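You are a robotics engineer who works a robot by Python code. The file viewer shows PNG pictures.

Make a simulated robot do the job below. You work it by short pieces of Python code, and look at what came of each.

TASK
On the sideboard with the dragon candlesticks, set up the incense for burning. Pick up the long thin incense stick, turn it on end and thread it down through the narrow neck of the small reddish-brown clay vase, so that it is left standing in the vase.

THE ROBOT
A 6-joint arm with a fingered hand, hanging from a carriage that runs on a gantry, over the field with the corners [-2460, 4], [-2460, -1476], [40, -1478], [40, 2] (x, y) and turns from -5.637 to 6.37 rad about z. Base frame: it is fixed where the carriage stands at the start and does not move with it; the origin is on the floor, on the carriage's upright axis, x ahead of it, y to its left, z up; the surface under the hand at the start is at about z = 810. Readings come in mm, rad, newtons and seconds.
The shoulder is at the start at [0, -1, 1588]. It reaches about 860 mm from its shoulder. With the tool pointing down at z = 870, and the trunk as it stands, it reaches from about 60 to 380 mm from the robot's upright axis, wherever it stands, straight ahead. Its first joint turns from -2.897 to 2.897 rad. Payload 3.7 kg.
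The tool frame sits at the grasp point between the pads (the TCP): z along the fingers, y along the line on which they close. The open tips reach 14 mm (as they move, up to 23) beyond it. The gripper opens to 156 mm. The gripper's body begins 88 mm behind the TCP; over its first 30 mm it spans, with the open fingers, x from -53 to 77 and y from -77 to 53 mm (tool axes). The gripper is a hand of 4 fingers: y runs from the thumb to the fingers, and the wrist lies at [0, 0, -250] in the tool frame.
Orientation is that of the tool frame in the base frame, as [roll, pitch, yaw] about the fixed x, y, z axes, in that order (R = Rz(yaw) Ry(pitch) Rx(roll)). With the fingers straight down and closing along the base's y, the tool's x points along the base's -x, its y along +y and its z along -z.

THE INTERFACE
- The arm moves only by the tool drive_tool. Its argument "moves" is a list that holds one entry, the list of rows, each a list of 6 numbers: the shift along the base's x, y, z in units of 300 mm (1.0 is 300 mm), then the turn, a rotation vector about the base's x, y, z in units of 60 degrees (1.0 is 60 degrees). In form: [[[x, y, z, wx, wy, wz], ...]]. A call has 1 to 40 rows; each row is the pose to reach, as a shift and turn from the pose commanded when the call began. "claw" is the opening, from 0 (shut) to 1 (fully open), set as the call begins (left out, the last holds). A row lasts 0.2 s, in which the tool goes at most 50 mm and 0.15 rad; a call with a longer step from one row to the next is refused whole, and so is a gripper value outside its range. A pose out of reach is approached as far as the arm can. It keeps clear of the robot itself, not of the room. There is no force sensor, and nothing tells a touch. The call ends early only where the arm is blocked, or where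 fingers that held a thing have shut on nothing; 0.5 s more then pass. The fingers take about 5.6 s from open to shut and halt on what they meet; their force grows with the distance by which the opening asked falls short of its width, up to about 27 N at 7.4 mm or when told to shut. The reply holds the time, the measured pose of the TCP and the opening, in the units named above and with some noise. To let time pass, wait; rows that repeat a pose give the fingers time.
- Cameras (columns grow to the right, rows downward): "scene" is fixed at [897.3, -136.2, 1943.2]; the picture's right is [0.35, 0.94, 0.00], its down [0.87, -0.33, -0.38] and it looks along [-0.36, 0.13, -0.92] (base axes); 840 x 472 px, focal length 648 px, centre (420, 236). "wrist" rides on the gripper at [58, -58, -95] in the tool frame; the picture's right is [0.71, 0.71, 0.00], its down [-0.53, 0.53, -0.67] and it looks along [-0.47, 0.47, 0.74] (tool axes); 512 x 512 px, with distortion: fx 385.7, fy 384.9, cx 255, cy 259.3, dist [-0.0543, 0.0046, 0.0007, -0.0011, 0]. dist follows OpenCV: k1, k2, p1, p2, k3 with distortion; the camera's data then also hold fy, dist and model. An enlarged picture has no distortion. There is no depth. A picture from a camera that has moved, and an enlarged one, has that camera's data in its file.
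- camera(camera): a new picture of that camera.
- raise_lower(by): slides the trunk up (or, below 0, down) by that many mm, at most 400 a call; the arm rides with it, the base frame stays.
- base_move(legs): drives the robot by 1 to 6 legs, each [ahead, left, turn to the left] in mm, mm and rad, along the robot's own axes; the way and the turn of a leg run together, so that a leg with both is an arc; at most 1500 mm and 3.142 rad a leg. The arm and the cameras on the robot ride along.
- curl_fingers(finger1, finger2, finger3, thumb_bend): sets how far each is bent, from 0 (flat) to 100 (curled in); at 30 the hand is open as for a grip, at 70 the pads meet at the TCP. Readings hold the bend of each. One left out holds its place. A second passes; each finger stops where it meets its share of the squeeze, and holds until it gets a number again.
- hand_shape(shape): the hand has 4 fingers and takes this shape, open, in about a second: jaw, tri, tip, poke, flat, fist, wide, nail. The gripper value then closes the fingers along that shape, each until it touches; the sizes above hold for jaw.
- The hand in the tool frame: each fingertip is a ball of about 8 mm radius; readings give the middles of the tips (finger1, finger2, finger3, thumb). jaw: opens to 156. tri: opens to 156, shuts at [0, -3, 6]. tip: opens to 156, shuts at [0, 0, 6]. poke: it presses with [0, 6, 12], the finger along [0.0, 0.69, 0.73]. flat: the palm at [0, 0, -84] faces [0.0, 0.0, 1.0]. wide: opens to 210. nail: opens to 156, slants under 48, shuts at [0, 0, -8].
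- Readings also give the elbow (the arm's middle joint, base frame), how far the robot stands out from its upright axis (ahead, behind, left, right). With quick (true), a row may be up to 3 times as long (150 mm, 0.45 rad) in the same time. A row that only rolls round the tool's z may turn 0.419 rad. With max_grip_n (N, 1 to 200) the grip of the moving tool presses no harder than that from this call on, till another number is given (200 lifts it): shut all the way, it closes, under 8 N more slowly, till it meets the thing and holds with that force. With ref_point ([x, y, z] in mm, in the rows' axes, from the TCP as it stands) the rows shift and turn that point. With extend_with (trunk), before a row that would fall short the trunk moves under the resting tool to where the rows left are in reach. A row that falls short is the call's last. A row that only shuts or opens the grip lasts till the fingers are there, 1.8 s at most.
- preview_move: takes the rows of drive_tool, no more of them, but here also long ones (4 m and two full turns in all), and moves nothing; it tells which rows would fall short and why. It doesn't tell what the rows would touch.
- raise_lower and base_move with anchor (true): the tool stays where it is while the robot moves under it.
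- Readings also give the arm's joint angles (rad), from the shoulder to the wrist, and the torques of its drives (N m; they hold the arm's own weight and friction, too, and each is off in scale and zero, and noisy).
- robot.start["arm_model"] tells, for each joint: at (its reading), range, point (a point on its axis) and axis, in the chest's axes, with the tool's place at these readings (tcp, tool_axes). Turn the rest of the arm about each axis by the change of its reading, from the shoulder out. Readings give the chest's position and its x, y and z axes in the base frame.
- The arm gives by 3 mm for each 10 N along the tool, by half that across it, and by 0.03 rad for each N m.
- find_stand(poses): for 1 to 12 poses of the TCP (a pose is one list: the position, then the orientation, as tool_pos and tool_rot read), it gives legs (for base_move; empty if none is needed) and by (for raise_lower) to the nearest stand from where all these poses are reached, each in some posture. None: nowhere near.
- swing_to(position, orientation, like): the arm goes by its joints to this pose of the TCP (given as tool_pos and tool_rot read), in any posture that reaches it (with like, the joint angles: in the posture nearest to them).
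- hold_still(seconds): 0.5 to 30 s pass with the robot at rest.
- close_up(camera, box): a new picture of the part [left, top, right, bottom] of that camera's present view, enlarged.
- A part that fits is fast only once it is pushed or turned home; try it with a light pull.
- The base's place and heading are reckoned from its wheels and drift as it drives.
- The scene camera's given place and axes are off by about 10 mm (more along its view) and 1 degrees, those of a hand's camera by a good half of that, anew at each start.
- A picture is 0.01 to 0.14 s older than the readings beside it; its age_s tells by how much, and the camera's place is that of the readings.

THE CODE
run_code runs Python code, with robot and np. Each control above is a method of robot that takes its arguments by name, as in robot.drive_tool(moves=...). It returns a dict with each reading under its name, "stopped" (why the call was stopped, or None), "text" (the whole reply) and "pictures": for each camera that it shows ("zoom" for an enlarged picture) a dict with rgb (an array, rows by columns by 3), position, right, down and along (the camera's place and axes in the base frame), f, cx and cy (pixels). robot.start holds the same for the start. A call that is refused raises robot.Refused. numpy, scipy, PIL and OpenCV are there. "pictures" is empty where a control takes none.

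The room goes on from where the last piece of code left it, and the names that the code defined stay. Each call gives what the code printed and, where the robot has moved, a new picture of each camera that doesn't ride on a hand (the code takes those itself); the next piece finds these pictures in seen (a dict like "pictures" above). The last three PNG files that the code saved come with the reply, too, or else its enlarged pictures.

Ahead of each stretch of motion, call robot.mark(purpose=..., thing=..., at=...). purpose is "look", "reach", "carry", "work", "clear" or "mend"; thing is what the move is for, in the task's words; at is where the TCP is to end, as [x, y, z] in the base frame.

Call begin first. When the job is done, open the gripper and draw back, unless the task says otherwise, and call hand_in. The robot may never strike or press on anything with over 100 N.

Request:
begin()

```text
The code runs in /workdir/runs/start0.
time_s: 0.0
tool_pos: [432.8, 82.8, 1050.8]
tool_rot: [-3.141, -0.001, -3.141]
width: 155.9
shape: jaw
bend: [30.0, 30.0, 30.0, 30.0]
fingertips: [[85.5, 0.5, 6.0], [0.5, 86.2, 6.5], [-86.4, 0.0, 5.9], [-0.7, -85.7, 5.8]]
joint angles: [-0.026, 0.634, 0.0, 0.937, -1.408, -1.571, -0.136]
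joint torques: [0.14, 15.89, -0.33, 4.57, 0.08, -0.12, -0.13]
elbow: [228.8, 5.5, 1333.8]
trunk travel left (down, up): [-655.0, 24.0]
robot x, y, heading: [2.8, 1.7, -0.004]
stands out: [526.0, 94.0, 178.0, 94.0]
chest position: [0.1, -0.3, 1588.5]
chest axes: [[1.0, 0.0, 0.0], [0.0, 1.0, 0.0], [0.0, 0.0, 1.0]]
at 0 s; pictures: scene
```

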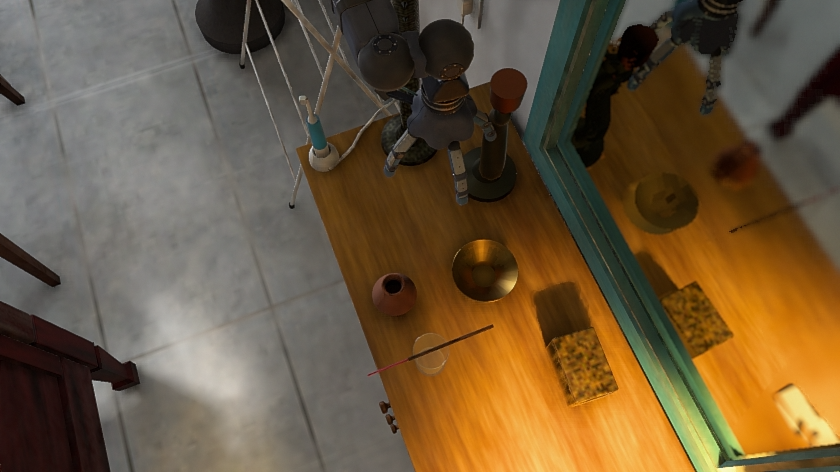

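```python
from PIL import Image
import json
print({k:v for k,v in robot.start.items() if k not in('pictures',)})
p=robot.start['pictures']
for k,v in p.items(): print(k,{a:b for a,b in v.items() if a!='rgb'})
z1=robot.close_up(camera='scene',box=[350,255,510,395])
z=z1['pictures']['zoom']; print({a:b for a,b in z.items() if a!='rgb'}, z['rgb'].shape)
Image.fromarray(z['rgb']).save('z1.png')
w0=robot.camera(camera='wrist')
w=w0['pictures']['wrist']; print({a:b for a,b in w.items() if a!='rgb'})
Image.fromarray(w['rgb']).save('w0.png')
```

```text
{'stopped': None, 'text': 'time_s: 0.0\ntool_pos: [432.8, 82.8, 1050.8]\ntool_rot: [-3.141, -0.001, -3.141]\nwidth: 155.9\nshape: jaw\nbend: [30.0, 30.0, 30.0, 30.0]\nfingertips: [[85.5, 0.5, 6.0], [0.5, 86.2, 6.5], [-86.4, 0.0, 5.9], [-0.7, -85.7, 5.8]]\njoint angles: [-0.026, 0.634, 0.0, 0.937, -1.408, -1.571, -0.136]\njoint torques: [0.14, 15.89, -0.33, 4.57, 0.08, -0.12, -0.13]\nelbow: [228.8, 5.5, 1333.8]\ntrunk travel left (down, up): [-655.0, 24.0]\nrobot x, y, heading: [2.8, 1.7, -0.004]\nstands out: [526.0, 94.0, 178.0, 94.0]\nchest position: [0.1, -0.3, 1588.5]\nchest axes: [[1.0, 0.0, 0.0], [0.0, 1.0, 0.0], [0.0, 0.0, 1.0]]', 'time_s': 0.0, 'tool_pos': [432.8, 82.8, 1050.8], 'tool_rot': [-3.141, -0.001, -3.141], 'width': 155.9, 'shape': 'jaw', 'bend': [30.0, 30.0, 30.0, 30.0], 'fingertips': [[85.5, 0.5, 6.0], [0.5, 86.2, 6.5], [-86.4, 0.0, 5.9], [-0.7, -85.7, 5.8]], 'joint angles': [-0.026, 0.634, 0.0, 0.937, -1.408, -1.571, -0.136], 'joint torques': [0.14, 15.89, -0.33, 4.57, 0.08, -0.12, -0.13], 'elbow': [228.8, 5.5, 1333.8], 'trunk travel left (down, up)': [-655.0, 24.0], 'robot x, y, heading': [2.8, 1.7, -0.004], 'stands out': [526.0, 94.0, 178.0, 94.0], 'chest position': [0.1, -0.3, 1588.5], 'chest axes': [[1.0,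 0.0, 0.0], [0.0, 1.0, 0.0], [0.0, 0.0, 1.0]], 'arm_model': {'at': [-0.02618, 0.63355, 0.0, 0.93724, -1.40813, -1.5708, -0.13648], 'range': [[-2.86234, 2.86234], [-1.15192, 2.16421], [0.0, 0.0], [0.03491, 2.56563], [-1.46608, 1.46608], [-2.00713, 2.00713], [-3.00197, 3.00197]], 'point': [[0.0, 0.0, 98.4], [0.0, 0.0, 0.0], [60.3, 1.6, -82.0], [229.1, 6.0, -252.7], [421.5, 11.0, -287.8], [431.5, 83.5, -287.8], [431.5, 83.5, -357.8]], 'axis': [[0.0, 0.0, -1.0], [0.0261, -0.9997, 0.0], [0.0, 0.0, 0.0], [0.0261, -0.9997, 0.0], [0.0, 0.0, -1.0], [0.9907, -0.1361, 0.0], [0.0, 0.0, -1.0]], 'slides': [False, False, False, False, False, False, False], 'tcp': [431.5, 83.5, -538.2], 'tool_axes': [[-1.0, 0.0, 0.0], [0.0, 1.0, 0.0], [0.0, 0.0, -1.0]]}}
scene {'position': array([ 897.3, -136.2, 1943.2]), 'right': array([0.3531, 0.9356, 0.    ]), 'down': array([ 0.8652, -0.3266, -0.3805]), 'along': array([-0.356 ,  0.1344, -0.9248]), 'f': 648.4, 'cx': 420.0, 'cy': 236.0, 'age_s': 0.04}
wrist {'position': array([ 371.9,   24.7, 1147. ]), 'right': array([-0.7062,  0.708 , -0.0017]), 'down': array([0.5262, 0.5265, 0.6678]), 'along': array([ 0.4738,  0.4707, -0.7443]), 'f': 385.7, 'cx': 255.0, 'cy': 259.3, 'fy': 384.9, 'dist': array([-0.0543,  0.0046,  0.0007, -0.0011,  0.    ]), 'model': 'radial', 'age_s': 0.035}
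{'position': array([ 897.3, -136.2, 1943.2]), 'right': array([0.3531, 0.9356, 0.    ]), 'down': array([ 0.8652, -0.3266, -0.3805]), 'along': array([-0.356 ,  0.1344, -0.9248]), 'f': 2186.1, 'cx': 386.3, 'cy': -64.1, 'age_s': 0.04} (472, 840, 3)
{'position': array([ 371.9,   24.7, 1147. ]), 'right': array([-0.7062,  0.708 , -0.0017]), 'down': array([0.5262, 0.5265, 0.6678]), 'along': array([ 0.4738,  0.4707, -0.7443]), 'f': 385.7, 'cx': 255.0, 'cy': 259.3, 'fy': 384.9, 'dist': array([-0.0543,  0.0046,  0.0007, -0.0011,  0.    ]), 'model': 'radial', 'age_s': 0.035}
at 0 s; pictures: z1.png, w0.png
```

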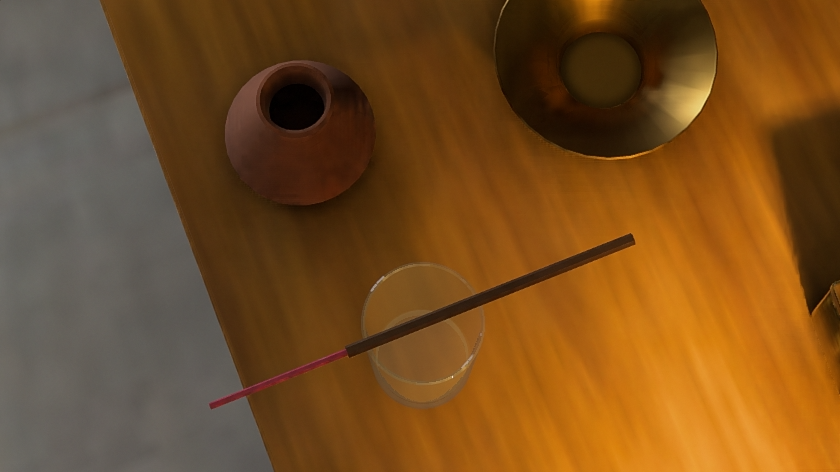

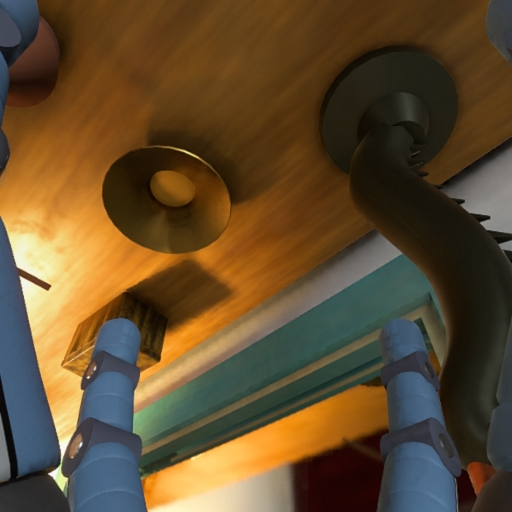

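```python
import cv2
from scipy.spatial.transform import Rotation as Rot
def ray(c,u,v):
    f=c['f'];fy=c.get('fy',f)
    if c.get('dist') is not None:
        K=np.array([[f,0,c['cx']],[0,fy,c['cy']],[0,0,1.]])
        x,y=cv2.undistortPoints(np.array([[[u,v]]],float),K,np.array(c['dist'],float))[0,0]
    else: x=(u-c['cx'])/f;y=(v-c['cy'])/fy
    d=np.array(c['along'])+x*np.array(c['right'])+y*np.array(c['down'])
    return np.array(c['position'],float),d/np.linalg.norm(d)
def atz(c,u,v,zz):
    o,d=ray(c,u,v);return o+d*(zz-o[2])/d[2]
def tri(*rs):
    A=np.zeros((3,3));b=np.zeros(3)
    for o,d in rs:
        M=np.eye(3)-np.outer(d,d);A+=M;b+=M@o
    p=np.linalg.solve(A,b)
    return p,[float(np.linalg.norm(np.cross(p-o,d))) for o,d in rs]
def proj(c,P):
    q=np.array(P,float)-c['position'];x=q@c['right']/(q@c['along']);y=q@c['down']/(q@c['along'])
    if c.get('dist') is not None:
        k1,k2,p1,p2,k3=c['dist'];r=x*x+y*y;s=1+k1*r+k2*r*r
        x,y=x*s+2*p1*x*y+p2*(r+2*x*x),y*s+p1*(r+2*y*y)+2*p2*x*y
    return np.array([c['cx']+c['f']*x,c['cy']+c.get('fy',c['f'])*y])
np.set_printoptions(precision=3,suppress=True)
s0=robot.start['pictures']['scene']
print('tip',tri(ray(z,634,240),ray(w,49,288)))
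print('bowl',tri(ray(z,601,70),ray(w,172,188)))
print('candle base',tri(ray(s0,490,175),ray(w,389,112)))
for zz in (810,850,880,900): print(zz,atz(z,634,240,zz),atz(z,348,352,zz),atz(z,210,406,zz),atz(z,423,323,zz),atz(z,295,97,zz))
za=robot.close_up(camera='scene',box=[360,260,430,330])['pictures']['zoom'];Image.fromarray(za['rgb']).save('za.png')
zb=robot.close_up(camera='scene',box=[360,310,500,390])['pictures']['zoom'];Image.fromarray(zb['rgb']).save('zb.png')
zc=robot.close_up(camera='scene',box=[280,0,560,220])['pictures']['zoom'];Image.fromarray(zc['rgb']).save('zc.png')
```

```text
tip (array([688.978,  70.517, 901.948]), [0.9109221235257813, 0.9109221235256918])
bowl (array([576.811, 110.079, 810.36 ]), [0.14784567957190475, 0.14784567957185896])
candle base (array([378.753, 209.257, 788.257]), [0.30026511948065693, 0.30026511948060897])
810 [670.555  89.781 810.   ] [672.864 -72.742 810.   ] [ 673.926 -148.903  810.   ] [672.45 -30.81 810.  ] [532.204 -51.454 810.   ]
850 [678.559  81.805 850.   ] [680.787 -74.982 850.   ] [ 681.811 -148.455  850.   ] [680.386 -34.53  850.   ] [545.091 -54.446 850.   ]
880 [684.561  75.822 880.   ] [686.728 -76.662 880.   ] [ 687.725 -148.119  880.   ] [686.339 -37.32  880.   ] [554.756 -56.689 880.   ]
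900 [688.563  71.834 900.   ] [690.689 -77.782 900.   ] [ 691.667 -147.895  900.   ] [690.308 -39.18  900.   ] [561.2   -58.185 900.   ]
at 0 s; pictures: za.png, zb.png, zc.png
```

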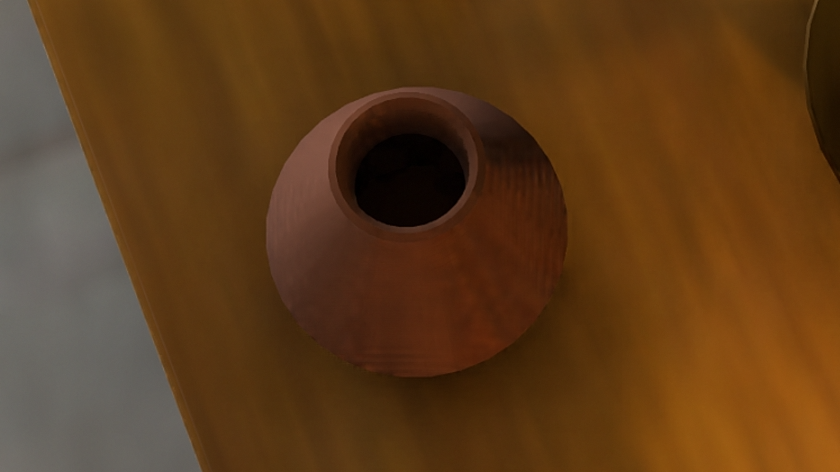

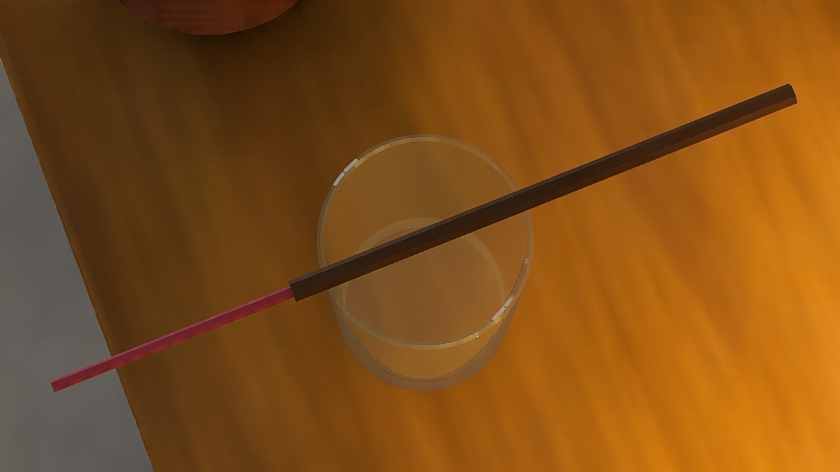

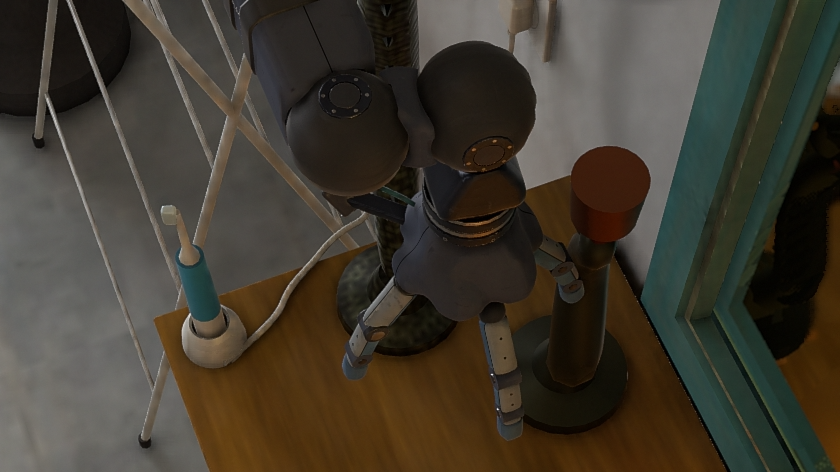

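```python
print('post base',atz(zc,398,298,815),'candle base',atz(zc,568,373,815),'brush',atz(zc,213,338,825))
def height(c,u,v,xy):
    o,d=ray(c,u,v);t=((np.array(xy)-o[:2])@d[:2])/(d[:2]@d[:2]);return o+t*d
pb=atz(zc,398,298,815);cb=atz(zc,568,373,815);bb=atz(zc,213,338,825)
print('post at top of picture',height(zc,388,0,pb[:2]),'candle top',height(zc,610,178,cb[:2]),'brush top',height(zc,168,208,bb[:2]))
print('corner',atz(s0,297,149,810),atz(s0,415,471,810),atz(s0,492,82,810),atz(s0,685,471,810))
print('rack feet',atz(s0,292,206,0),atz(s0,243,67,0))
for zz in (880,920,960): print('box',zz,[atz(s0,*q,zz) for q in ((553,338),(592,327),(618,390),(577,404))])
a=robot.close_up(camera='scene',box=[560,0,840,200])['pictures']['zoom'];Image.fromarray(a['rgb']).save('a.png')
b=robot.close_up(camera='scene',box=[200,0,440,135])['pictures']['zoom'];Image.fromarray(np.clip((b['rgb']/255.)**0.6*255,0,255).astype('uint8')).save('b.png')
```

```text
post base [258.806  82.866 815.   ] candle base [387.594 200.651 815.   ] brush [244.248 -92.054 825.   ]
post at top of picture [ 258.454   81.836 1203.406] candle top [ 388.017  201.29  1112.565] brush top [ 243.877  -98.485 1033.246]
corner [ 198.154 -135.239  810.   ] [ 849.157 -126.8    810.   ] [188.011 292.757 810.   ] [1005.945  288.637  810.   ]
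rack feet [-100.3   -211.565    0.   ] [-698.202 -220.634    0.   ]
box 880 [array([738.07 , 160.664, 880.   ]), array([744.149, 229.809, 880.   ]), array([852.597, 222.537, 880.   ]), array([849.168, 150.869, 880.   ])]
box 920 [array([744.06 , 149.495, 920.   ]), array([749.911, 216.039, 920.   ]), array([854.279, 209.04 , 920.   ]), array([850.979, 140.069, 920.   ])]
box 960 [array([750.051, 138.326, 960.   ]), array([755.673, 202.269, 960.   ]), array([855.961, 195.544, 960.   ]), array([852.79 , 129.268, 960.   ])]
at 0 s; pictures: a.png, b.png
```

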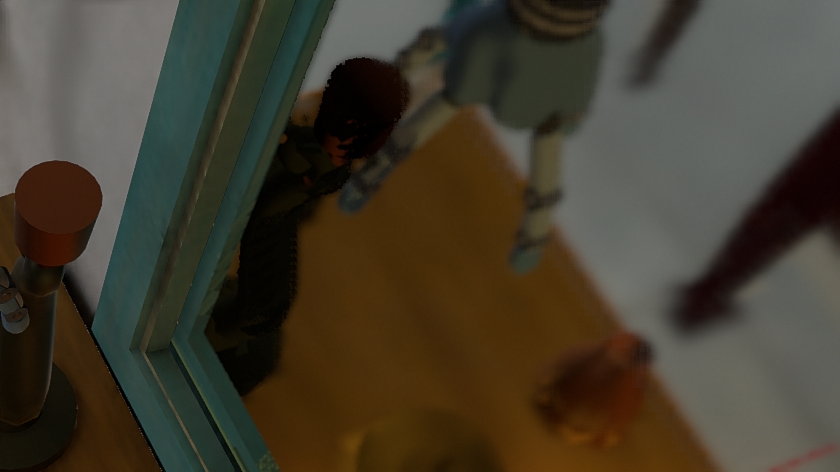

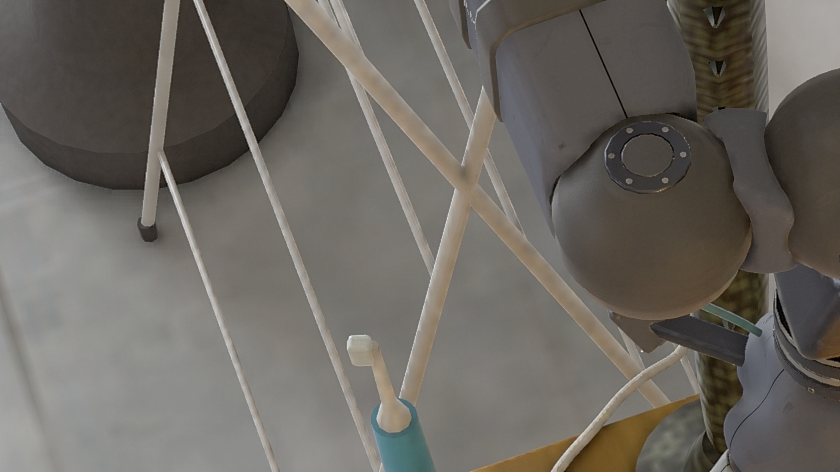

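```python
from scipy.optimize import least_squares
am=robot.start['arm_model'];Q0=np.array(am['at']);RG=np.array(am['range']);PT=np.array(am['point']);AX=np.array(am['axis'])
IDX=[0,1,3,4,5,6]
def rodr(ax,t):
    ax=ax/np.linalg.norm(ax);K=np.array([[0,-ax[2],ax[1]],[ax[2],0,-ax[0]],[-ax[1],ax[0],0]]);return np.eye(3)+np.sin(t)*K+(1-np.cos(t))*K@K
def fk(q,ch):
    R=np.eye(3);t=np.zeros(3);pts=[]
    for i in range(7):
        pts.append(R@PT[i]+t+ch)
        if i==2: continue
        Ri=rodr(AX[i],q[i]-Q0[i]);ti=PT[i]-Ri@PT[i]
        t=R@ti+t;R=R@Ri
    return R@np.array(am['tcp'])+t+ch,R@np.array(am['tool_axes']).T,np.array(pts)
def ik(P,R,ch,q0):
    def f(x):
        q=np.zeros(7);q[IDX]=x;p,r,_=fk(q,ch)
        return np.r_[p-P,300*Rot.from_matrix(r@R.T).as_rotvec()]
    x0=np.clip(np.array(q0)[IDX],RG[IDX,0]+1e-3,RG[IDX,1]-1e-3)
    s=least_squares(f,x0,bounds=(RG[IDX,0],RG[IDX,1]),max_nfev=60)
    q=np.zeros(7);q[IDX]=s.x;return q,np.linalg.norm(s.fun)
def frame(zv,red):
    zv=np.array(zv,float);zv/=np.linalg.norm(zv);red=np.array(red,float);red-=zv*(red@zv);red/=np.linalg.norm(red)
    A=np.array([[-1,1,0]/np.sqrt(2),[0,0,1]]);A=np.c_[A[0],A[1],np.cross(A[0],A[1])]
    return np.c_[red,zv,np.cross(red,zv)]@A.T
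OBS={'post':((259,83),1400,35),'candle':((388,201),1115,35),'brush':((244,-95),1035,15)}
def clear(q,ch):
    p,r,pts=fk(q,ch);chain=[pts[1],pts[3],pts[4],pts[5],p-r[:,2]*90]
    S=np.vstack([np.linspace(chain[i],chain[i+1],15) for i in range(4)])
    out={}
    for k,(xy,top,rad) in OBS.items():
        d=np.sqrt(np.maximum(np.linalg.norm(S[:,:2]-xy,axis=1)-rad,0)**2+np.maximum(S[:,2]-top,0)**2)-55
        out[k]=int(d.min())
    return out
o,d=ray(b,465,188);print('rack cross',o+d*(-100-o[0])/d[0]); o,d=ray(b,300,0);print(o+d*(-100-o[0])/d[0])
qs=np.array([0,.6,0,.9,0,-.3,2.])
for ch in ([35,-100,1400],[35,-150,1380],[35,-200,1350],[35,-60,1420],[0,-100,1380]):
    ch=np.array(ch,float);print('chest',ch)
    for al in (40,50,60):
        a_=np.radians(al);R=frame([np.sin(a_),0,-np.cos(a_)],[0,-1,0])
        q,e=ik(np.array([689,30,900.]),R,ch,qs);print('  grip',al,q.round(2),round(e,1),clear(q,ch),fk(q,ch)[2][3].round())
    for ps in (0,20,40):
      for zz in (1115,1000):
        a_=np.radians(ps);R=frame([np.cos(a_),np.sin(a_),0],[0,0,-1])
        q,e=ik(np.array([561,-58,zz]),R,ch,qs);print('  ins',ps,zz,q.round(2),round(e,1),clear(q,ch),fk(q,ch)[2][3].round())
```

```text
rack cross [-100.      18.773  681.727]
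[-100.     -56.496  889.242]
chest [  35. -100. 1400.]
  grip 40 [-0.29  0.75  0.    0.63  0.24 -0.69  0.86] 0.0 {'post': 20, 'candle': 96, 'brush': 99} [ 282.  -26. 1176.]
  grip 50 [-0.32  0.63  0.    0.74  0.28 -0.51  0.86] 0.0 {'post': 14, 'candle': 87, 'brush': 66} [ 253.  -29. 1147.]
  grip 60 [-0.34  0.58  0.    0.7   0.3  -0.24  0.88] 0.0 {'post': 8, 'candle': 83, 'brush': 50} [ 238.  -29. 1135.]
  ins 0 1115 [-0.21 -0.05  0.    1.96  0.22 -0.34  2.28] 0.0 {'post': 49, 'candle': 169, 'brush': 3} [  53.  -96. 1059.]
  ins 0 1000 [-0.21 -0.05  0.    1.53  0.21  0.09  2.38] 0.0 {'post': 50, 'candle': 169, 'brush': -32} [  53.  -96. 1059.]
  ins 20 1115 [ 0.31  0.03  0.    1.9  -0.69 -0.28  2.58] 0.0 {'post': 145, 'candle': 212, 'brush': 19} [  77. -113. 1062.]
  ins 20 1000 [ 0.3   0.03  0.    1.43 -0.65  0.09  2.29] 0.0 {'post': 145, 'candle': 212, 'brush': -3} [  78. -113. 1062.]
  ins 40 1115 [ 0.54  0.29  0.    1.58 -1.25 -0.1   2.64] 0.0 {'post': 182, 'candle': 243, 'brush': 56} [ 148. -168. 1085.]
  ins 40 1000 [ 0.54  0.35  0.    0.93 -1.25  0.09  2.09] 0.0 {'post': 182, 'candle': 243, 'brush': 49} [ 164. -177. 1094.]
chest [  35. -150. 1380.]
  grip 40 [-0.39  0.83  0.    0.54  0.33 -0.69  0.88] 0.0 {'post': 38, 'candle': 98, 'brush': 96} [ 288.  -44. 1177.]
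  grip 50 [-0.43  0.7   0.    0.69  0.37 -0.53  0.87] 0.0 {'post': 29, 'candle': 88, 'brush': 56} [ 259.  -49. 1143.]
  grip 60 [-0.45  0.64  0.    0.66  0.4  -0.27  0.91] 0.0 {'post': 21, 'candle': 83, 'brush': 38} [ 243.  -49. 1129.]
  ins 0 1115 [-0.44  0.01  0.    1.98  0.47 -0.38  2.17] 0.0 {'post': 46, 'candle': 169, 'brush': -2} [  71. -133. 1041.]
  ins 0 1000 [-0.43 -0.01  0.    1.56  0.43  0.02  2.36] 0.0 {'post': 50, 'candle': 169, 'brush': -33} [  63. -137. 1040.]
  ins 20 1115 [ 0.09  0.01  0.    1.98 -0.48 -0.38  2.55] 0.0 {'post': 145, 'candle': 212, 'brush': 19} [  75. -154. 1041.]
  ins 20 1000 [ 0.08 -0.01  0.    1.56 -0.43  0.02  2.35] 0.0 {'post': 145, 'candle': 212, 'brush': 2} [  66. -153. 1040.]
  ins 40 1115 [ 0.4   0.24  0.    1.73 -1.13 -0.18  2.72] 0.0 {'post': 211, 'candle': 243, 'brush': 67} [ 141. -195. 1059.]
  ins 40 1000 [ 0.4   0.24  0.    1.23 -1.1   0.05  2.26] 0.0 {'post': 211, 'candle': 243, 'brush': 61} [ 140. -194. 1058.]
chest [  35. -200. 1350.]
  grip 40 [-0.49  0.95  0.    0.4   0.4  -0.67  0.92] 0.0 {'post': 54, 'candle': 99, 'brush': 99} [ 297.  -61. 1182.]
  grip 50 [-0.53  0.79  0.    0.62  0.47 -0.56  0.88] 0.0 {'post': 42, 'candle': 88, 'brush': 47} [ 265.  -66. 1137.]
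  grip 60 [-0.56  0.73  0.    0.61  0.5  -0.32  0.92] 0.0 {'post': 32, 'candle': 84, 'brush': 25} [ 249.  -67. 1119.]
  ins 0 1115 [-0.63  0.12  0.    1.99  0.7  -0.43  2.02] 0.0 {'post': 41, 'candle': 169, 'brush': -11} [  96. -156. 1017.]
  ins 0 1000 [-0.61  0.05  0.    1.61  0.61 -0.07  2.31] 0.0 {'post': 50, 'candle': 169, 'brush': -35} [  78. -170. 1013.]
  ins 20 1115 [-0.13  0.05  0.    2.05 -0.25 -0.51  2.48] 0.0 {'post': 145, 'candle': 212, 'brush': 17} [  85. -193. 1013.]
  ins 20 1000 [-0.14 -0.02  0.    1.68 -0.21 -0.09  2.38] 0.0 {'post': 145, 'candle': 212, 'brush': 3} [  64. -196. 1010.]
  ins 40 1115 [ 0.24  0.23  0.    1.87 -1.01 -0.3   2.8 ] 0.0 {'post': 212, 'candle': 243, 'brush': 83} [ 143. -227. 1028.]
  ins 40 1000 [ 0.23  0.17  0.    1.46 -0.93 -0.03  2.4 ] 0.0 {'post': 212, 'candle': 243, 'brush': 80} [ 124. -221. 1021.]
chest [  35.  -60. 1420.]
  grip 40 [-0.2   0.73  0.    0.59  0.16 -0.63  0.85] 0.0 {'post': 4, 'candle': 94, 'brush': 119} [ 283.   -9. 1192.]
  grip 50 [-0.22  0.61  0.    0.7   0.19 -0.44  0.85] 0.0 {'post': 0, 'candle': 87, 'brush': 86} [ 254.  -11. 1163.]
  grip 60 [-0.24  0.57  0.    0.63  0.21 -0.16  0.87] 0.0 {'post': -3, 'candle': 82, 'brush': 71} [ 241.  -10. 1153.]
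  ins 0 1115 [-0.01 -0.07  0.    1.91  0.01 -0.27  2.35] 0.0 {'post': 50, 'candle': 169, 'brush': 9} [  45.  -60. 1079.]
  ins 0 1000 [-0.01 -0.05  0.    1.45  0.01  0.17  2.36] 0.0 {'post': 50, 'candle': 169, 'brush': -32} [  55.  -60. 1079.]
  ins 20 1115 [ 0.46  0.06  0.    1.79 -0.83 -0.19  2.56] 0.0 {'post': 137, 'candle': 212, 'brush': 22} [  84.  -84. 1083.]
  ins 20 1000 [ 0.46  0.1   0.    1.26 -0.82  0.15  2.2 ] 0.0 {'post': 137, 'candle': 212, 'brush': -8} [  96.  -90. 1086.]
  ins 40 1115 [ 0.64  0.36  0.    1.39 -1.34 -0.04  2.52] 0.0 {'post': 158, 'candle': 243, 'brush': 58} [ 156. -150. 1114.]
  ins 40 1000 [ 0.64  0.59  0.    0.32 -1.38  0.14  1.71] 3.5 {'post': 158, 'candle': 241, 'brush': 73} [ 210. -190. 1158.]
chest [   0. -100. 1380.]
  grip 40 [-0.27  0.98  0.    0.23  0.19 -0.51  0.89] 7.1 {'post': 18, 'candle': 99, 'brush': 137} [ 291.  -21. 1220.]
  grip 50 [-0.29  0.83  0.    0.42  0.24 -0.39  0.88] 0.0 {'post': 11, 'candle': 88, 'brush': 94} [ 263.  -22. 1178.]
  grip 60 [-0.31  0.77  0.    0.4   0.27 -0.14  0.91] 0.0 {'post': 5, 'candle': 82, 'brush': 72} [ 249.  -21. 1160.]
  ins 0 1115 [-0.18  0.06  0.    1.91  0.2  -0.4   2.28] 0.0 {'post': 49, 'candle': 169, 'brush': 0} [  55.  -90. 1044.]
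  ins 0 1000 [-0.18  0.04  0.    1.5   0.18  0.03  2.36] 0.0 {'post': 50, 'candle': 169, 'brush': -32} [  49.  -91. 1042.]
  ins 20 1115 [ 0.27  0.14  0.    1.84 -0.66 -0.33  2.6 ] 0.0 {'post': 145, 'candle': 212, 'brush': 17} [  79. -122. 1049.]
  ins 20 1000 [ 0.26  0.12  0.    1.4  -0.61  0.04  2.33] 0.0 {'post': 145, 'candle': 212, 'brush': -2} [  73. -119. 1047.]
  ins 40 1115 [ 0.49  0.4   0.    1.49 -1.2  -0.12  2.65] 0.0 {'post': 193, 'candle': 243, 'brush': 61} [ 144. -177. 1080.]
  ins 40 1000 [ 0.49  0.45  0.    0.87 -1.2   0.09  2.12] 0.0 {'post': 193, 'candle': 243, 'brush': 54} [ 158. -184. 1089.]
at 0 s; pictures: none, as the robot has not moved
```

```python
for cy in (-180,-220,-260):
  for cz in (1340,1370,1400):
    ch=np.array([35,cy,cz],float);print('chest',ch)
    for al in (45,50,55):
        a_=np.radians(al);R=frame([np.sin(a_),0,-np.cos(a_)],[0,-1,0])
        q,e=ik(np.array([689,33,900.])-6*R[:,2],R,ch,qs);print('  grip',al,q.round(2),round(e,1),clear(q,ch),fk(q,ch)[2][3].round())
    for ps in (40,):
      for zz in (1120,995):
        a_=np.radians(ps);R=frame([np.cos(a_),np.sin(a_),0],[0,0,-1])
        q,e=ik(np.array([561,-58,zz]),R,ch,qs);print('  ins',ps,zz,q.round(2),round(e,1),clear(q,ch),fk(q,ch)[2][3].round())
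```

```text
chest [  35. -180. 1340.]
  grip 45 [-0.49  0.77  0.    0.79  0.48 -0.77  0.79] 0.0 {'post': 37, 'candle': 84, 'brush': 34} [ 265.  -58. 1120.]
  grip 50 [-0.5   0.71  0.    0.84  0.5  -0.68  0.8 ] 0.0 {'post': 31, 'candle': 81, 'brush': 18} [ 252.  -60. 1105.]
  grip 55 [-0.52  0.66  0.    0.86  0.5  -0.57  0.81] 0.0 {'post': 27, 'candle': 79, 'brush': 6} [ 240.  -63. 1094.]
  ins 40 1120 [ 0.31  0.27  0.    1.9  -1.09 -0.3   2.88] 0.0 {'post': 212, 'candle': 243, 'brush': 75} [ 152. -218. 1022.]
  ins 40 995 [ 0.3   0.18  0.    1.46 -1.   -0.04  2.42] 0.0 {'post': 212, 'candle': 243, 'brush': 73} [ 127. -209. 1013.]
chest [  35. -180. 1370.]
  grip 45 [-0.48  0.8   0.    0.61  0.42 -0.64  0.88] 0.0 {'post': 39, 'candle': 88, 'brush': 71} [ 272.  -56. 1158.]
  grip 50 [-0.5   0.74  0.    0.66  0.44 -0.55  0.88] 0.0 {'post': 34, 'candle': 84, 'brush': 54} [ 259.  -58. 1143.]
  grip 55 [-0.51  0.7   0.    0.67  0.46 -0.43  0.89] 0.0 {'post': 29, 'candle': 82, 'brush': 41} [ 249.  -59. 1133.]
  ins 40 1120 [ 0.31  0.23  0.    1.81 -1.06 -0.25  2.76] 0.0 {'post': 212, 'candle': 243, 'brush': 77} [ 141. -213. 1047.]
  ins 40 995 [ 0.3   0.2   0.    1.31 -1.    0.03  2.3 ] 0.0 {'post': 212, 'candle': 243, 'brush': 73} [ 132. -210. 1044.]
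chest [  35. -180. 1400.]
  grip 45 [-0.47  0.92  0.    0.22  0.35 -0.39  0.99] 3.2 {'post': 42, 'candle': 93, 'brush': 129} [ 295.  -48. 1223.]
  grip 50 [-0.49  0.89  0.    0.23  0.38 -0.28  1.  ] 1.4 {'post': 36, 'candle': 87, 'brush': 115} [ 287.  -46. 1212.]
  grip 55 [-0.51  0.85  0.    0.23  0.41 -0.17  1.02] 2.0 {'post': 31, 'candle': 84, 'brush': 101} [ 278.  -45. 1202.]
  ins 40 1120 [ 0.3   0.2   0.    1.72 -1.03 -0.18  2.65] 0.0 {'post': 212, 'candle': 243, 'brush': 83} [ 132. -211. 1075.]
  ins 40 995 [ 0.3   0.23  0.    1.13 -1.01  0.11  2.18] 0.0 {'post': 212, 'candle': 243, 'brush': 74} [ 142. -213. 1078.]
chest [  35. -220. 1340.]
  grip 45 [-0.56  0.89  0.    0.53  0.49 -0.66  0.88] 0.0 {'post': 49, 'candle': 88, 'brush': 66} [ 278.  -69. 1154.]
  grip 50 [-0.57  0.83  0.    0.6   0.52 -0.58  0.88] 0.0 {'post': 42, 'candle': 84, 'brush': 45} [ 264.  -71. 1136.]
  grip 55 [-0.59  0.78  0.    0.63  0.54 -0.47  0.89] 0.0 {'post': 36, 'candle': 82, 'brush': 30} [ 254.  -73. 1123.]
  ins 40 1120 [ 0.18  0.24  0.    1.92 -0.97 -0.36  2.83] 0.0 {'post': 212, 'candle': 243, 'brush': 90} [ 148. -240. 1019.]
  ins 40 995 [ 0.16  0.16  0.    1.5  -0.86 -0.05  2.42] 0.0 {'post': 212, 'candle': 243, 'brush': 87} [ 121. -234. 1010.]
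chest [  35. -220. 1370.]
  grip 45 [-0.54  0.98  0.    0.22  0.41 -0.45  1.  ] 4.9 {'post': 53, 'candle': 95, 'brush': 116} [ 293.  -64. 1210.]
  grip 50 [-0.56  0.95  0.    0.22  0.45 -0.34  1.01] 2.5 {'post': 46, 'candle': 89, 'brush': 103} [ 285.  -62. 1200.]
  grip 55 [-0.58  0.91  0.    0.22  0.48 -0.23  1.03] 2.5 {'post': 39, 'candle': 85, 'brush': 89} [ 277.  -61. 1189.]
  ins 40 1120 [ 0.17  0.2   0.    1.84 -0.93 -0.3   2.73] 0.0 {'post': 212, 'candle': 243, 'brush': 92} [ 136. -238. 1045.]
  ins 40 995 [ 0.16  0.17  0.    1.36 -0.86  0.03  2.32] 0.0 {'post': 212, 'candle': 243, 'brush': 87} [ 125. -235. 1041.]
chest [  35. -220. 1400.]
  grip 45 [-0.53  0.93  0.    0.22  0.38 -0.4   1.02] 18.2 {'post': 57, 'candle': 103, 'brush': 122} [ 288.  -71. 1226.]
  grip 50 [-0.55  0.9   0.    0.22  0.41 -0.3   1.03] 16.6 {'post': 50, 'candle': 98, 'brush': 109} [ 280.  -69. 1217.]
  grip 55 [-0.57  0.87  0.    0.23  0.44 -0.19  1.05] 17.3 {'post': 44, 'candle': 96, 'brush': 94} [ 272.  -69. 1207.]
  ins 40 1120 [ 0.17  0.17  0.    1.74 -0.9  -0.22  2.63] 0.0 {'post': 212, 'candle': 243, 'brush': 97} [ 127. -236. 1072.]
  ins 40 995 [ 0.17  0.2   0.    1.19 -0.87  0.12  2.21] 0.0 {'post': 212, 'candle': 243, 'brush': 87} [ 134. -237. 1074.]
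chest [  35. -260. 1340.]
  grip 45 [-0.61  1.04  0.    0.21  0.47 -0.5   1.  ] 10.3 {'post': 63, 'candle': 99, 'brush': 103} [ 290.  -82. 1199.]
  grip 50 [-0.63  1.01  0.    0.21  0.5  -0.4   1.01] 7.4 {'post': 55, 'candle': 93, 'brush': 90} [ 282.  -80. 1189.]
  grip 55 [-0.65  0.97  0.    0.22  0.53 -0.29  1.03] 6.7 {'post': 47, 'candle': 90, 'brush': 75} [ 274.  -79. 1178.]
  ins 40 1120 [ 0.04  0.23  0.    1.92 -0.82 -0.42  2.77] 0.0 {'post': 212, 'candle': 243, 'brush': 104} [ 145. -264. 1017.]
  ins 40 995 [ 0.02  0.14  0.    1.51 -0.72 -0.06  2.41] 0.0 {'post': 212, 'candle': 243, 'brush': 99} [ 119. -262. 1009.]
chest [  35. -260. 1370.]
  grip 45 [-0.6   0.99  0.    0.21  0.43 -0.45  1.03] 21.8 {'post': 66, 'candle': 108, 'brush': 110} [ 285.  -89. 1214.]
  grip 50 [-0.62  0.96  0.    0.22  0.47 -0.35  1.04] 19.7 {'post': 59, 'candle': 103, 'brush': 96} [ 278.  -87. 1204.]
  grip 55 [-0.64  0.93  0.    0.22  0.5  -0.25  1.05] 19.8 {'post': 52, 'candle': 101, 'brush': 82} [ 270.  -86. 1194.]
  ins 40 1120 [ 0.03  0.19  0.    1.84 -0.78 -0.34  2.67] 0.0 {'post': 212, 'candle': 243, 'brush': 105} [ 133. -263. 1043.]
  ins 40 995 [ 0.02  0.16  0.    1.37 -0.72  0.03  2.33] 0.0 {'post': 212, 'candle': 243, 'brush': 99} [ 122. -262. 1040.]
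chest [  35. -260. 1400.]
  grip 45 [-0.59  0.95  0.    0.22  0.4  -0.41  1.05] 34.7 {'post': 70, 'candle': 117, 'brush': 116} [ 281.  -95. 1230.]
  grip 50 [-0.61  0.91  0.    0.22  0.43 -0.31  1.06] 33.3 {'post': 63, 'candle': 113, 'brush': 103} [ 273.  -94. 1221.]
  grip 55 [-0.62  0.88  0.    0.23  0.46 -0.21  1.07] 34.1 {'post': 57, 'candle': 112, 'brush': 89} [ 266.  -94. 1212.]
  ins 40 1120 [ 0.03  0.16  0.    1.75 -0.75 -0.25  2.59] 0.0 {'post': 212, 'candle': 243, 'brush': 109} [ 125. -262. 1071.]
  ins 40 995 [ 0.02  0.18  0.    1.21 -0.73  0.13  2.24] 0.0 {'post': 212, 'candle': 243, 'brush': 99} [ 131. -262. 1073.]
at 0 s; pictures: none, as the robot has not moved
```

```python
robot.mark(purpose='reach',thing='incense stick',at=[685,33,904])
r=robot.base_move(legs=[[34,-180,0]]);print(r['text'])
def shot(cam,name,box=None,g=1.0):
    rr=robot.camera(camera=cam) if box is None else robot.close_up(camera=cam,box=box)
    c=rr['pictures'][cam if box is None else 'zoom'];c['rd']={k:v for k,v in rr.items() if k not in('pictures','text')}
    im=np.clip((c['rgb']/255.)**g*255,0,255).astype('uint8')
    Image.fromarray(im).save(name+'.png');return c
w1=shot('wrist','w1');print({a:b for a,b in w1.items() if a!='rgb'})
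```

```text
time_s: 1.7
tool_pos: [465.3, -95.9, 1050.0]
tool_rot: [3.141, -0.001, 3.139]
width: 155.9
shape: jaw
bend: [30.0, 30.0, 30.0, 30.0]
fingertips: [[85.5, 0.5, 6.0], [0.5, 86.2, 6.5], [-86.4, 0.0, 5.9], [-0.7, -85.7, 5.8]]
joint angles: [-0.026, 0.634, 0.0, 0.937, -1.408, -1.571, -0.136]
joint torques: [0.02, 15.59, -0.55, 4.75, 0.12, -0.17, -0.16]
elbow: [262.1, -171.3, 1334.5]
trunk travel left (down, up): [-655.0, 24.0]
robot x, y, heading: [32.0, -173.5, -0.006]
stands out: [526.0, 94.0, 178.0, 94.0]
chest position: [32.8, -178.1, 1588.6]
chest axes: [[1.0, -0.0034, 0.0], [0.0034, 1.0, 0.0], [0.0, 0.0, 1.0]]
{'position': array([ 406.4, -153.6, 1146.1]), 'right': array([-0.706,  0.708,  0.001]), 'down': array([0.527, 0.525, 0.668]), 'along': array([ 0.472,  0.472, -0.744]), 'f': 385.7, 'cx': 255.0, 'cy': 259.3, 'fy': 384.9, 'dist': array([-0.054,  0.005,  0.001, -0.001,  0.   ]), 'model': 'radial', 'age_s': 0.032, 'rd': {'stopped': None, 'taken': ''}}
at 2 s; pictures: scene, w1.png
```

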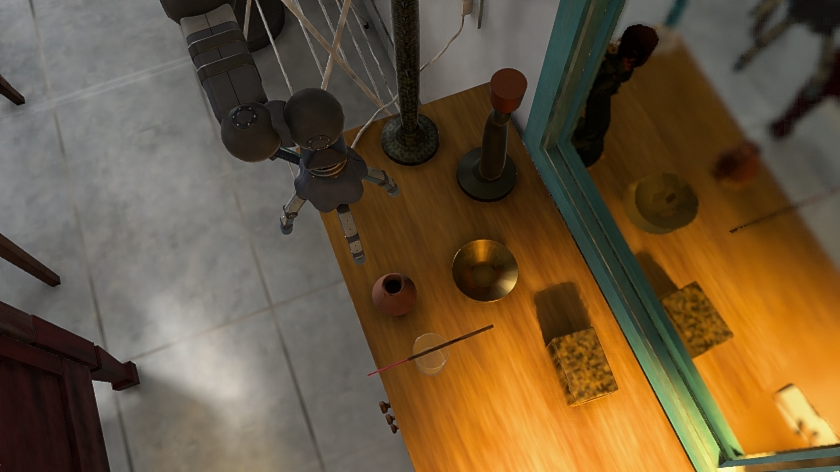

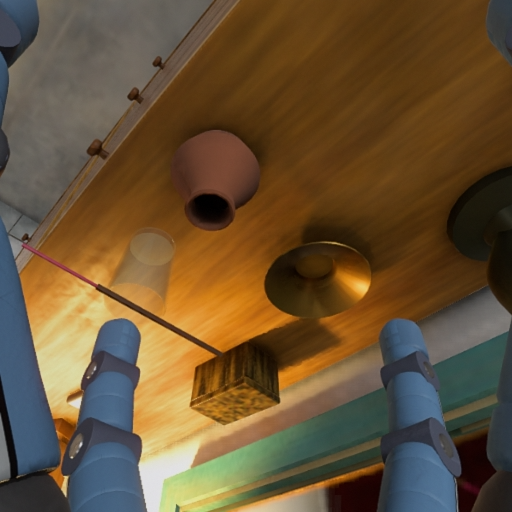

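```python
r1=r;s1=seen['scene']
w1a=shot('wrist','w1a',[10,190,240,420],0.7)
w1b=shot('wrist','w1b',[155,120,275,240],0.7)
s1a=shot('scene','s1a',[260,160,420,270],0.7)
for c in (w1a,w1b,s1a): print({a:b for a,b in c.items() if a!='rgb'},c['rgb'].shape)
```

```text
{'position': array([ 406.4, -153.6, 1146.1]), 'right': array([-0.706,  0.708,  0.001]), 'down': array([0.527, 0.525, 0.668]), 'along': array([ 0.472,  0.472, -0.744]), 'f': 832.6, 'cx': 544.4, 'cy': 153.8, 'age_s': 0.032, 'rd': {'stopped': None, '2.16 times; it has an f, cx and cy of its own': ''}} (512, 512, 3)
{'position': array([ 406.4, -153.6, 1146.1]), 'right': array([-0.706,  0.708,  0.001]), 'down': array([0.527, 0.525, 0.668]), 'along': array([ 0.472,  0.472, -0.744]), 'f': 1621.3, 'cx': 425.8, 'cy': 593.2, 'age_s': 0.032, 'rd': {'stopped': None, '4.20 times; it has an f, cx and cy of its own': ''}} (512, 512, 3)
{'position': array([ 897.3, -136.2, 1943.2]), 'right': array([0.353, 0.936, 0.   ]), 'down': array([ 0.865, -0.327, -0.381]), 'along': array([-0.356,  0.134, -0.925]), 'f': 2782.2, 'cx': 763.3, 'cy': 326.1, 'age_s': 0.037, 'rd': {'stopped': None, '4.29 times; it has an f, cx and cy of its own': ''}} (472, 840, 3)
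at 2 s; pictures: w1a.png, w1b.png, s1a.png
```

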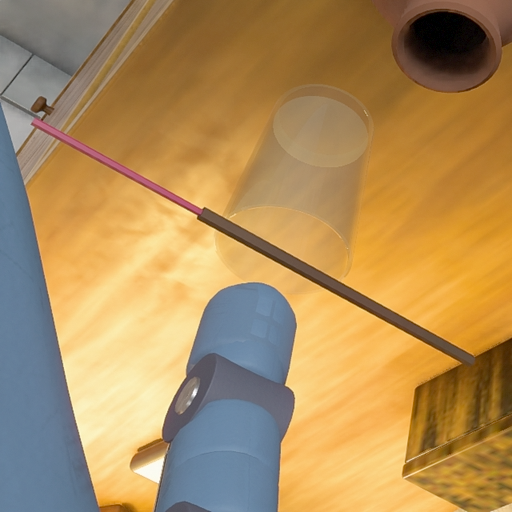

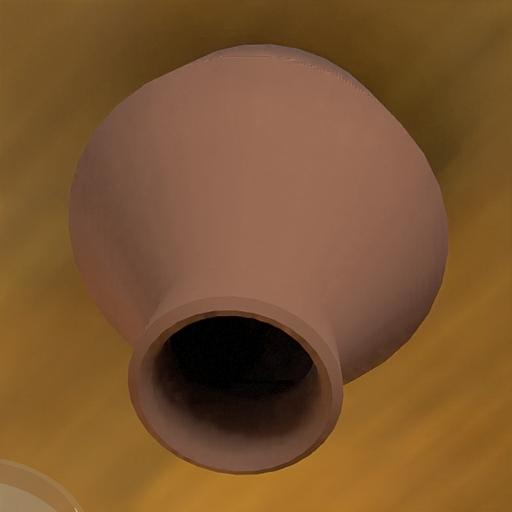

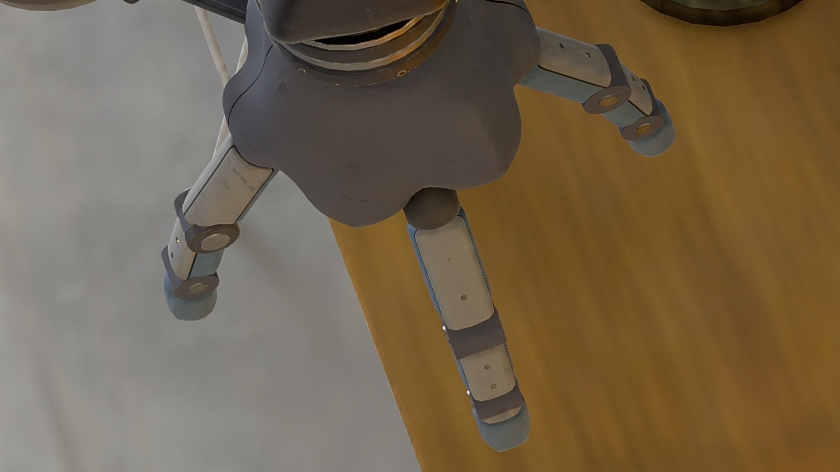

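```python
def pose(r): return np.array(r['tool_pos'],float),Rot.from_euler('xyz',r['tool_rot']).as_matrix()
print('red',tri(ray(zb,53,387),ray(w1a,34,122)))
print('joint',tri(ray(zb,294,291),ray(w1a,202,214)))
print('tip',tri(ray(zb,793,93),ray(w1a,473,361)))
print('tip ww',tri(ray(w,49,288),ray(w1a,473,361)))
print('mouth',tri(ray(za,407,163),ray(w1b,235,390)))
print('glass base',tri(ray(zb,422,303),ray(w1a,321,131)))
print('bowl',tri(ray(z,601,70),ray(w1,314,265)),tri(ray(w,172,188),ray(w1,314,265)))
P,R=pose(r1)
for t in r1['fingertips']:
    X=P+R@np.array(t);print(X,proj(s1a,X),proj(w1,X),proj(w1a,X))
def rows_from(P0,R0,poses):
    return [[*((np.array(p)-P0)/300),*(Rot.from_matrix(r@R0.T).as_rotvec()/np.radians(60))] for p,r in poses]
al=np.radians(45);RGR=frame([np.sin(al),0,-np.cos(al)],[0.012,-1,0])
ch=np.array(r1['chest position']);DROP=223
Ppre=np.array([689,33,900.])-80*RGR[:,2]+[0,0,DROP]
q1,e=ik(Ppre,RGR,ch,qs);print(q1,e,Ppre)
qa=np.array(r1['joint angles'])
path=[fk(qa+(q1-qa)*s,ch)[:2] for s in np.linspace(0,1,21)]
for p_,r_ in path[::2]: print(p_,r_[:,2])
```

```text
red (array([ 691.531, -147.789,  897.849]), [0.08027092286768324, 0.08027092286763908])
joint (array([690.224, -76.819, 899.283]), [0.8780227939533723, 0.878022793953414])
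tip (array([687.086,  73.178, 901.938]), [2.031571221432995, 2.031571221432982])
tip ww (array([677.873,  68.043, 910.021]), [0.26425934664353534, 0.26425934664375755])
mouth (array([558.024, -55.624, 890.104]), [1.9274008741766293, 1.9274008741766069])
glass base (array([689.614, -37.512, 812.429]), [1.113580814272301, 1.1135808142723769])
bowl (array([576.046, 111.507, 812.654]), [2.1373290302664363, 2.1373290302663848]) (array([571.115, 107.516, 820.17 ]), [0.2499172601772427, 0.24991726017752794])
[ 379.796  -95.175 1044.086] [370.051   1.823] [498.899  50.564] [1093.932 -317.323]
[ 465.017   -9.695 1043.552] [668.198 123.553] [388.99  343.603] [836.624 337.839]
[ 551.694  -96.12  1044.014] [518.304 413.137] [116.765 345.22 ] [243.583 341.16 ]
[ 465.772 -181.598 1044.149] [209.549 279.372] [ 1.862 49.607] [ -23.588 -318.786]
[-0.57   0.609  0.     1.209  0.757 -0.982  0.536] 2.136682443150936e-13 [ 632.431   33.    1179.569]
[ 464.491  -94.724 1050.546] [ 0. -0. -1.]
[ 485.519  -59.777 1056.076] [ 0.042  0.058 -0.997]
[ 508.838  -27.923 1063.883] [ 0.101  0.112 -0.989]
[ 533.429   -0.252 1074.137] [ 0.174  0.156 -0.972]
[ 558.083   22.324 1086.773] [ 0.258  0.188 -0.948]
[ 581.458   39.116 1101.47 ] [ 0.347  0.203 -0.916]
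[ 602.159   49.71  1117.655] [ 0.437  0.201 -0.877]
[ 618.811   54.002 1134.534] [ 0.523  0.178 -0.834]
[ 630.13    52.216 1151.157] [ 0.599  0.136 -0.789]
[ 634.982   44.919 1166.499] [ 0.662  0.076 -0.746]
[ 632.431   33.    1179.569] [ 0.707 -0.    -0.707]
at 2 s; pictures: none, as the robot has not moved
```

```python
def ease(n): 
    t=np.arange(1,n+1)/n;return 0.5-0.5*np.cos(np.pi*t)
Ppre=np.array([682,31,905.])-80*RGR[:,2]+[0,0,DROP]
q1,e=ik(Ppre,RGR,ch,qs)
P,R=pose(r1);off=P-fk(qa,ch)[0]
path=[]
for s in ease(16):
    p_,r_,_=fk(qa+(q1-qa)*s,ch);path.append((p_+off*(1-s),r_))
rows=rows_from(P,R,path)
pv=robot.preview_move(moves=[rows]);print(pv['text'])
```

```text
every row is in reach
fingertips at the last pose, as now bent (base frame): [[672.0, 92.0, 1223.0], [672.0, -30.0, 1224.0], [586.0, -31.0, 1138.0], [586.0, 91.0, 1137.0]]
at 2 s; pictures: scene
```

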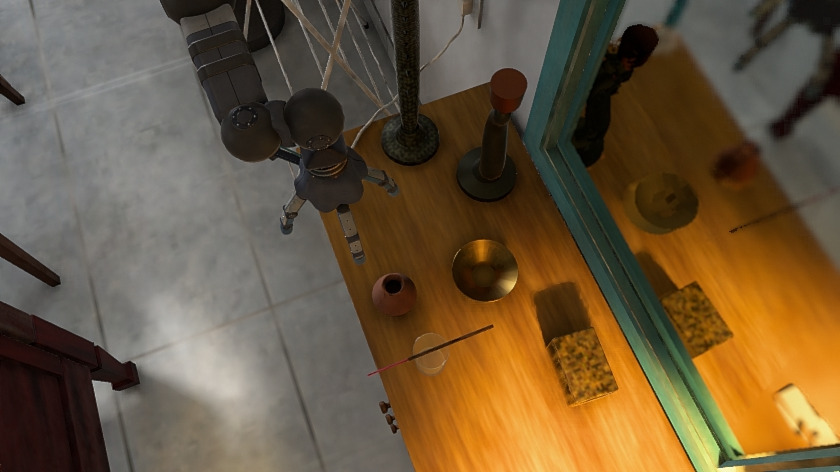

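```python
OBS['post']=((262,83),1700,30)
for s in (0,.25,.5,.75,1): print(s,clear(qa+(q1-qa)*s,ch),fk(qa+(q1-qa)*s,ch)[2][3:6].round().tolist())
for drop in (200,210,223):
  ch2=ch-[0,0,drop]
  for back,up in ((80,0),(40,20),(30,30),(6,0)):
    q,e=ik(np.array([682,31,905.])-back*RGR[:,2]+[0,0,up],RGR,ch2,qs);print(drop,back,up,q.round(2),round(e,1),clear(q,ch2),fk(q,ch2)[2][3:6].round().tolist())
```

```text
0 {'post': 170, 'candle': 216, 'brush': 175} [[262.0, -172.0, 1336.0], [454.0, -167.0, 1301.0], [464.0, -95.0, 1301.0]]
0.25 {'post': 135, 'candle': 171, 'brush': 232} [[257.0, -141.0, 1334.0], [448.0, -109.0, 1312.0], [487.0, -47.0, 1316.0]]
0.5 {'post': 95, 'candle': 165, 'brush': 240} [[247.0, -111.0, 1332.0], [433.0, -53.0, 1324.0], [493.0, -12.0, 1334.0]]
0.75 {'post': 53, 'candle': 181, 'brush': 239} [[233.0, -83.0, 1329.0], [410.0, 0.0, 1336.0], [480.0, 13.0, 1351.0]]
1 {'post': 7, 'candle': 191, 'brush': 238} [[216.0, -58.0, 1327.0], [379.0, 49.0, 1347.0], [448.0, 31.0, 1362.0]]
200 80 0 [-0.57  0.57  0.    1.21  0.72 -0.95  0.59] 0.0 {'post': 11, 'candle': 69, 'brush': 37} [[212.0, -63.0, 1122.0], [377.0, 42.0, 1127.0], [448.0, 31.0, 1139.0]]
200 40 20 [-0.52  0.65  0.    1.02  0.58 -0.87  0.7 ] 0.0 {'post': 26, 'candle': 76, 'brush': 51} [[235.0, -62.0, 1140.0], [404.0, 35.0, 1124.0], [477.0, 31.0, 1130.0]]
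200 30 30 [-0.51  0.67  0.    0.99  0.56 -0.86  0.71] 0.0 {'post': 30, 'candle': 78, 'brush': 56} [[241.0, -61.0, 1145.0], [411.0, 35.0, 1128.0], [484.0, 31.0, 1133.0]]
200 6 0 [-0.48  0.78  0.    0.58  0.4  -0.6   0.89] 0.0 {'post': 41, 'candle': 89, 'brush': 83} [[268.0, -57.0, 1173.0], [429.0, 26.0, 1100.0], [501.0, 31.0, 1086.0]]
210 80 0 [-0.57  0.58  0.    1.23  0.76 -0.98  0.54] 0.0 {'post': 9, 'candle': 66, 'brush': 29} [[214.0, -61.0, 1114.0], [378.0, 45.0, 1126.0], [448.0, 31.0, 1139.0]]
210 40 20 [-0.53  0.65  0.    1.06  0.61 -0.9   0.67] 0.0 {'post': 25, 'candle': 74, 'brush': 42} [[235.0, -61.0, 1130.0], [404.0, 37.0, 1122.0], [477.0, 31.0, 1130.0]]
210 30 30 [-0.52  0.68  0.    1.02  0.59 -0.89  0.68] 0.0 {'post': 28, 'candle': 76, 'brush': 47} [[241.0, -60.0, 1136.0], [411.0, 37.0, 1126.0], [484.0, 31.0, 1133.0]]
210 6 0 [-0.48  0.76  0.    0.66  0.42 -0.66  0.86] 0.0 {'post': 41, 'candle': 88, 'brush': 69} [[264.0, -58.0, 1158.0], [428.0, 27.0, 1096.0], [501.0, 31.0, 1086.0]]
223 80 0 [-0.58  0.59  0.    1.26  0.81 -1.01  0.49] 0.0 {'post': 7, 'candle': 62, 'brush': 20} [[216.0, -58.0, 1104.0], [379.0, 49.0, 1124.0], [448.0, 31.0, 1139.0]]
223 40 20 [-0.53  0.66  0.    1.09  0.65 -0.94  0.62] 0.0 {'post': 24, 'candle': 71, 'brush': 31} [[236.0, -59.0, 1119.0], [405.0, 40.0, 1120.0], [477.0, 31.0, 1130.0]]
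223 30 30 [-0.52  0.68  0.    1.06  0.63 -0.93  0.63] 0.0 {'post': 27, 'candle': 73, 'brush': 37} [[242.0, -58.0, 1124.0], [412.0, 39.0, 1123.0], [484.0, 31.0, 1133.0]]
223 6 0 [-0.48  0.75  0.    0.75  0.45 -0.72  0.82] 0.0 {'post': 39, 'candle': 86, 'brush': 53} [[260.0, -59.0, 1141.0], [428.0, 29.0, 1091.0], [501.0, 31.0, 1086.0]]
at 2 s; pictures: none, as the robot has not moved
```

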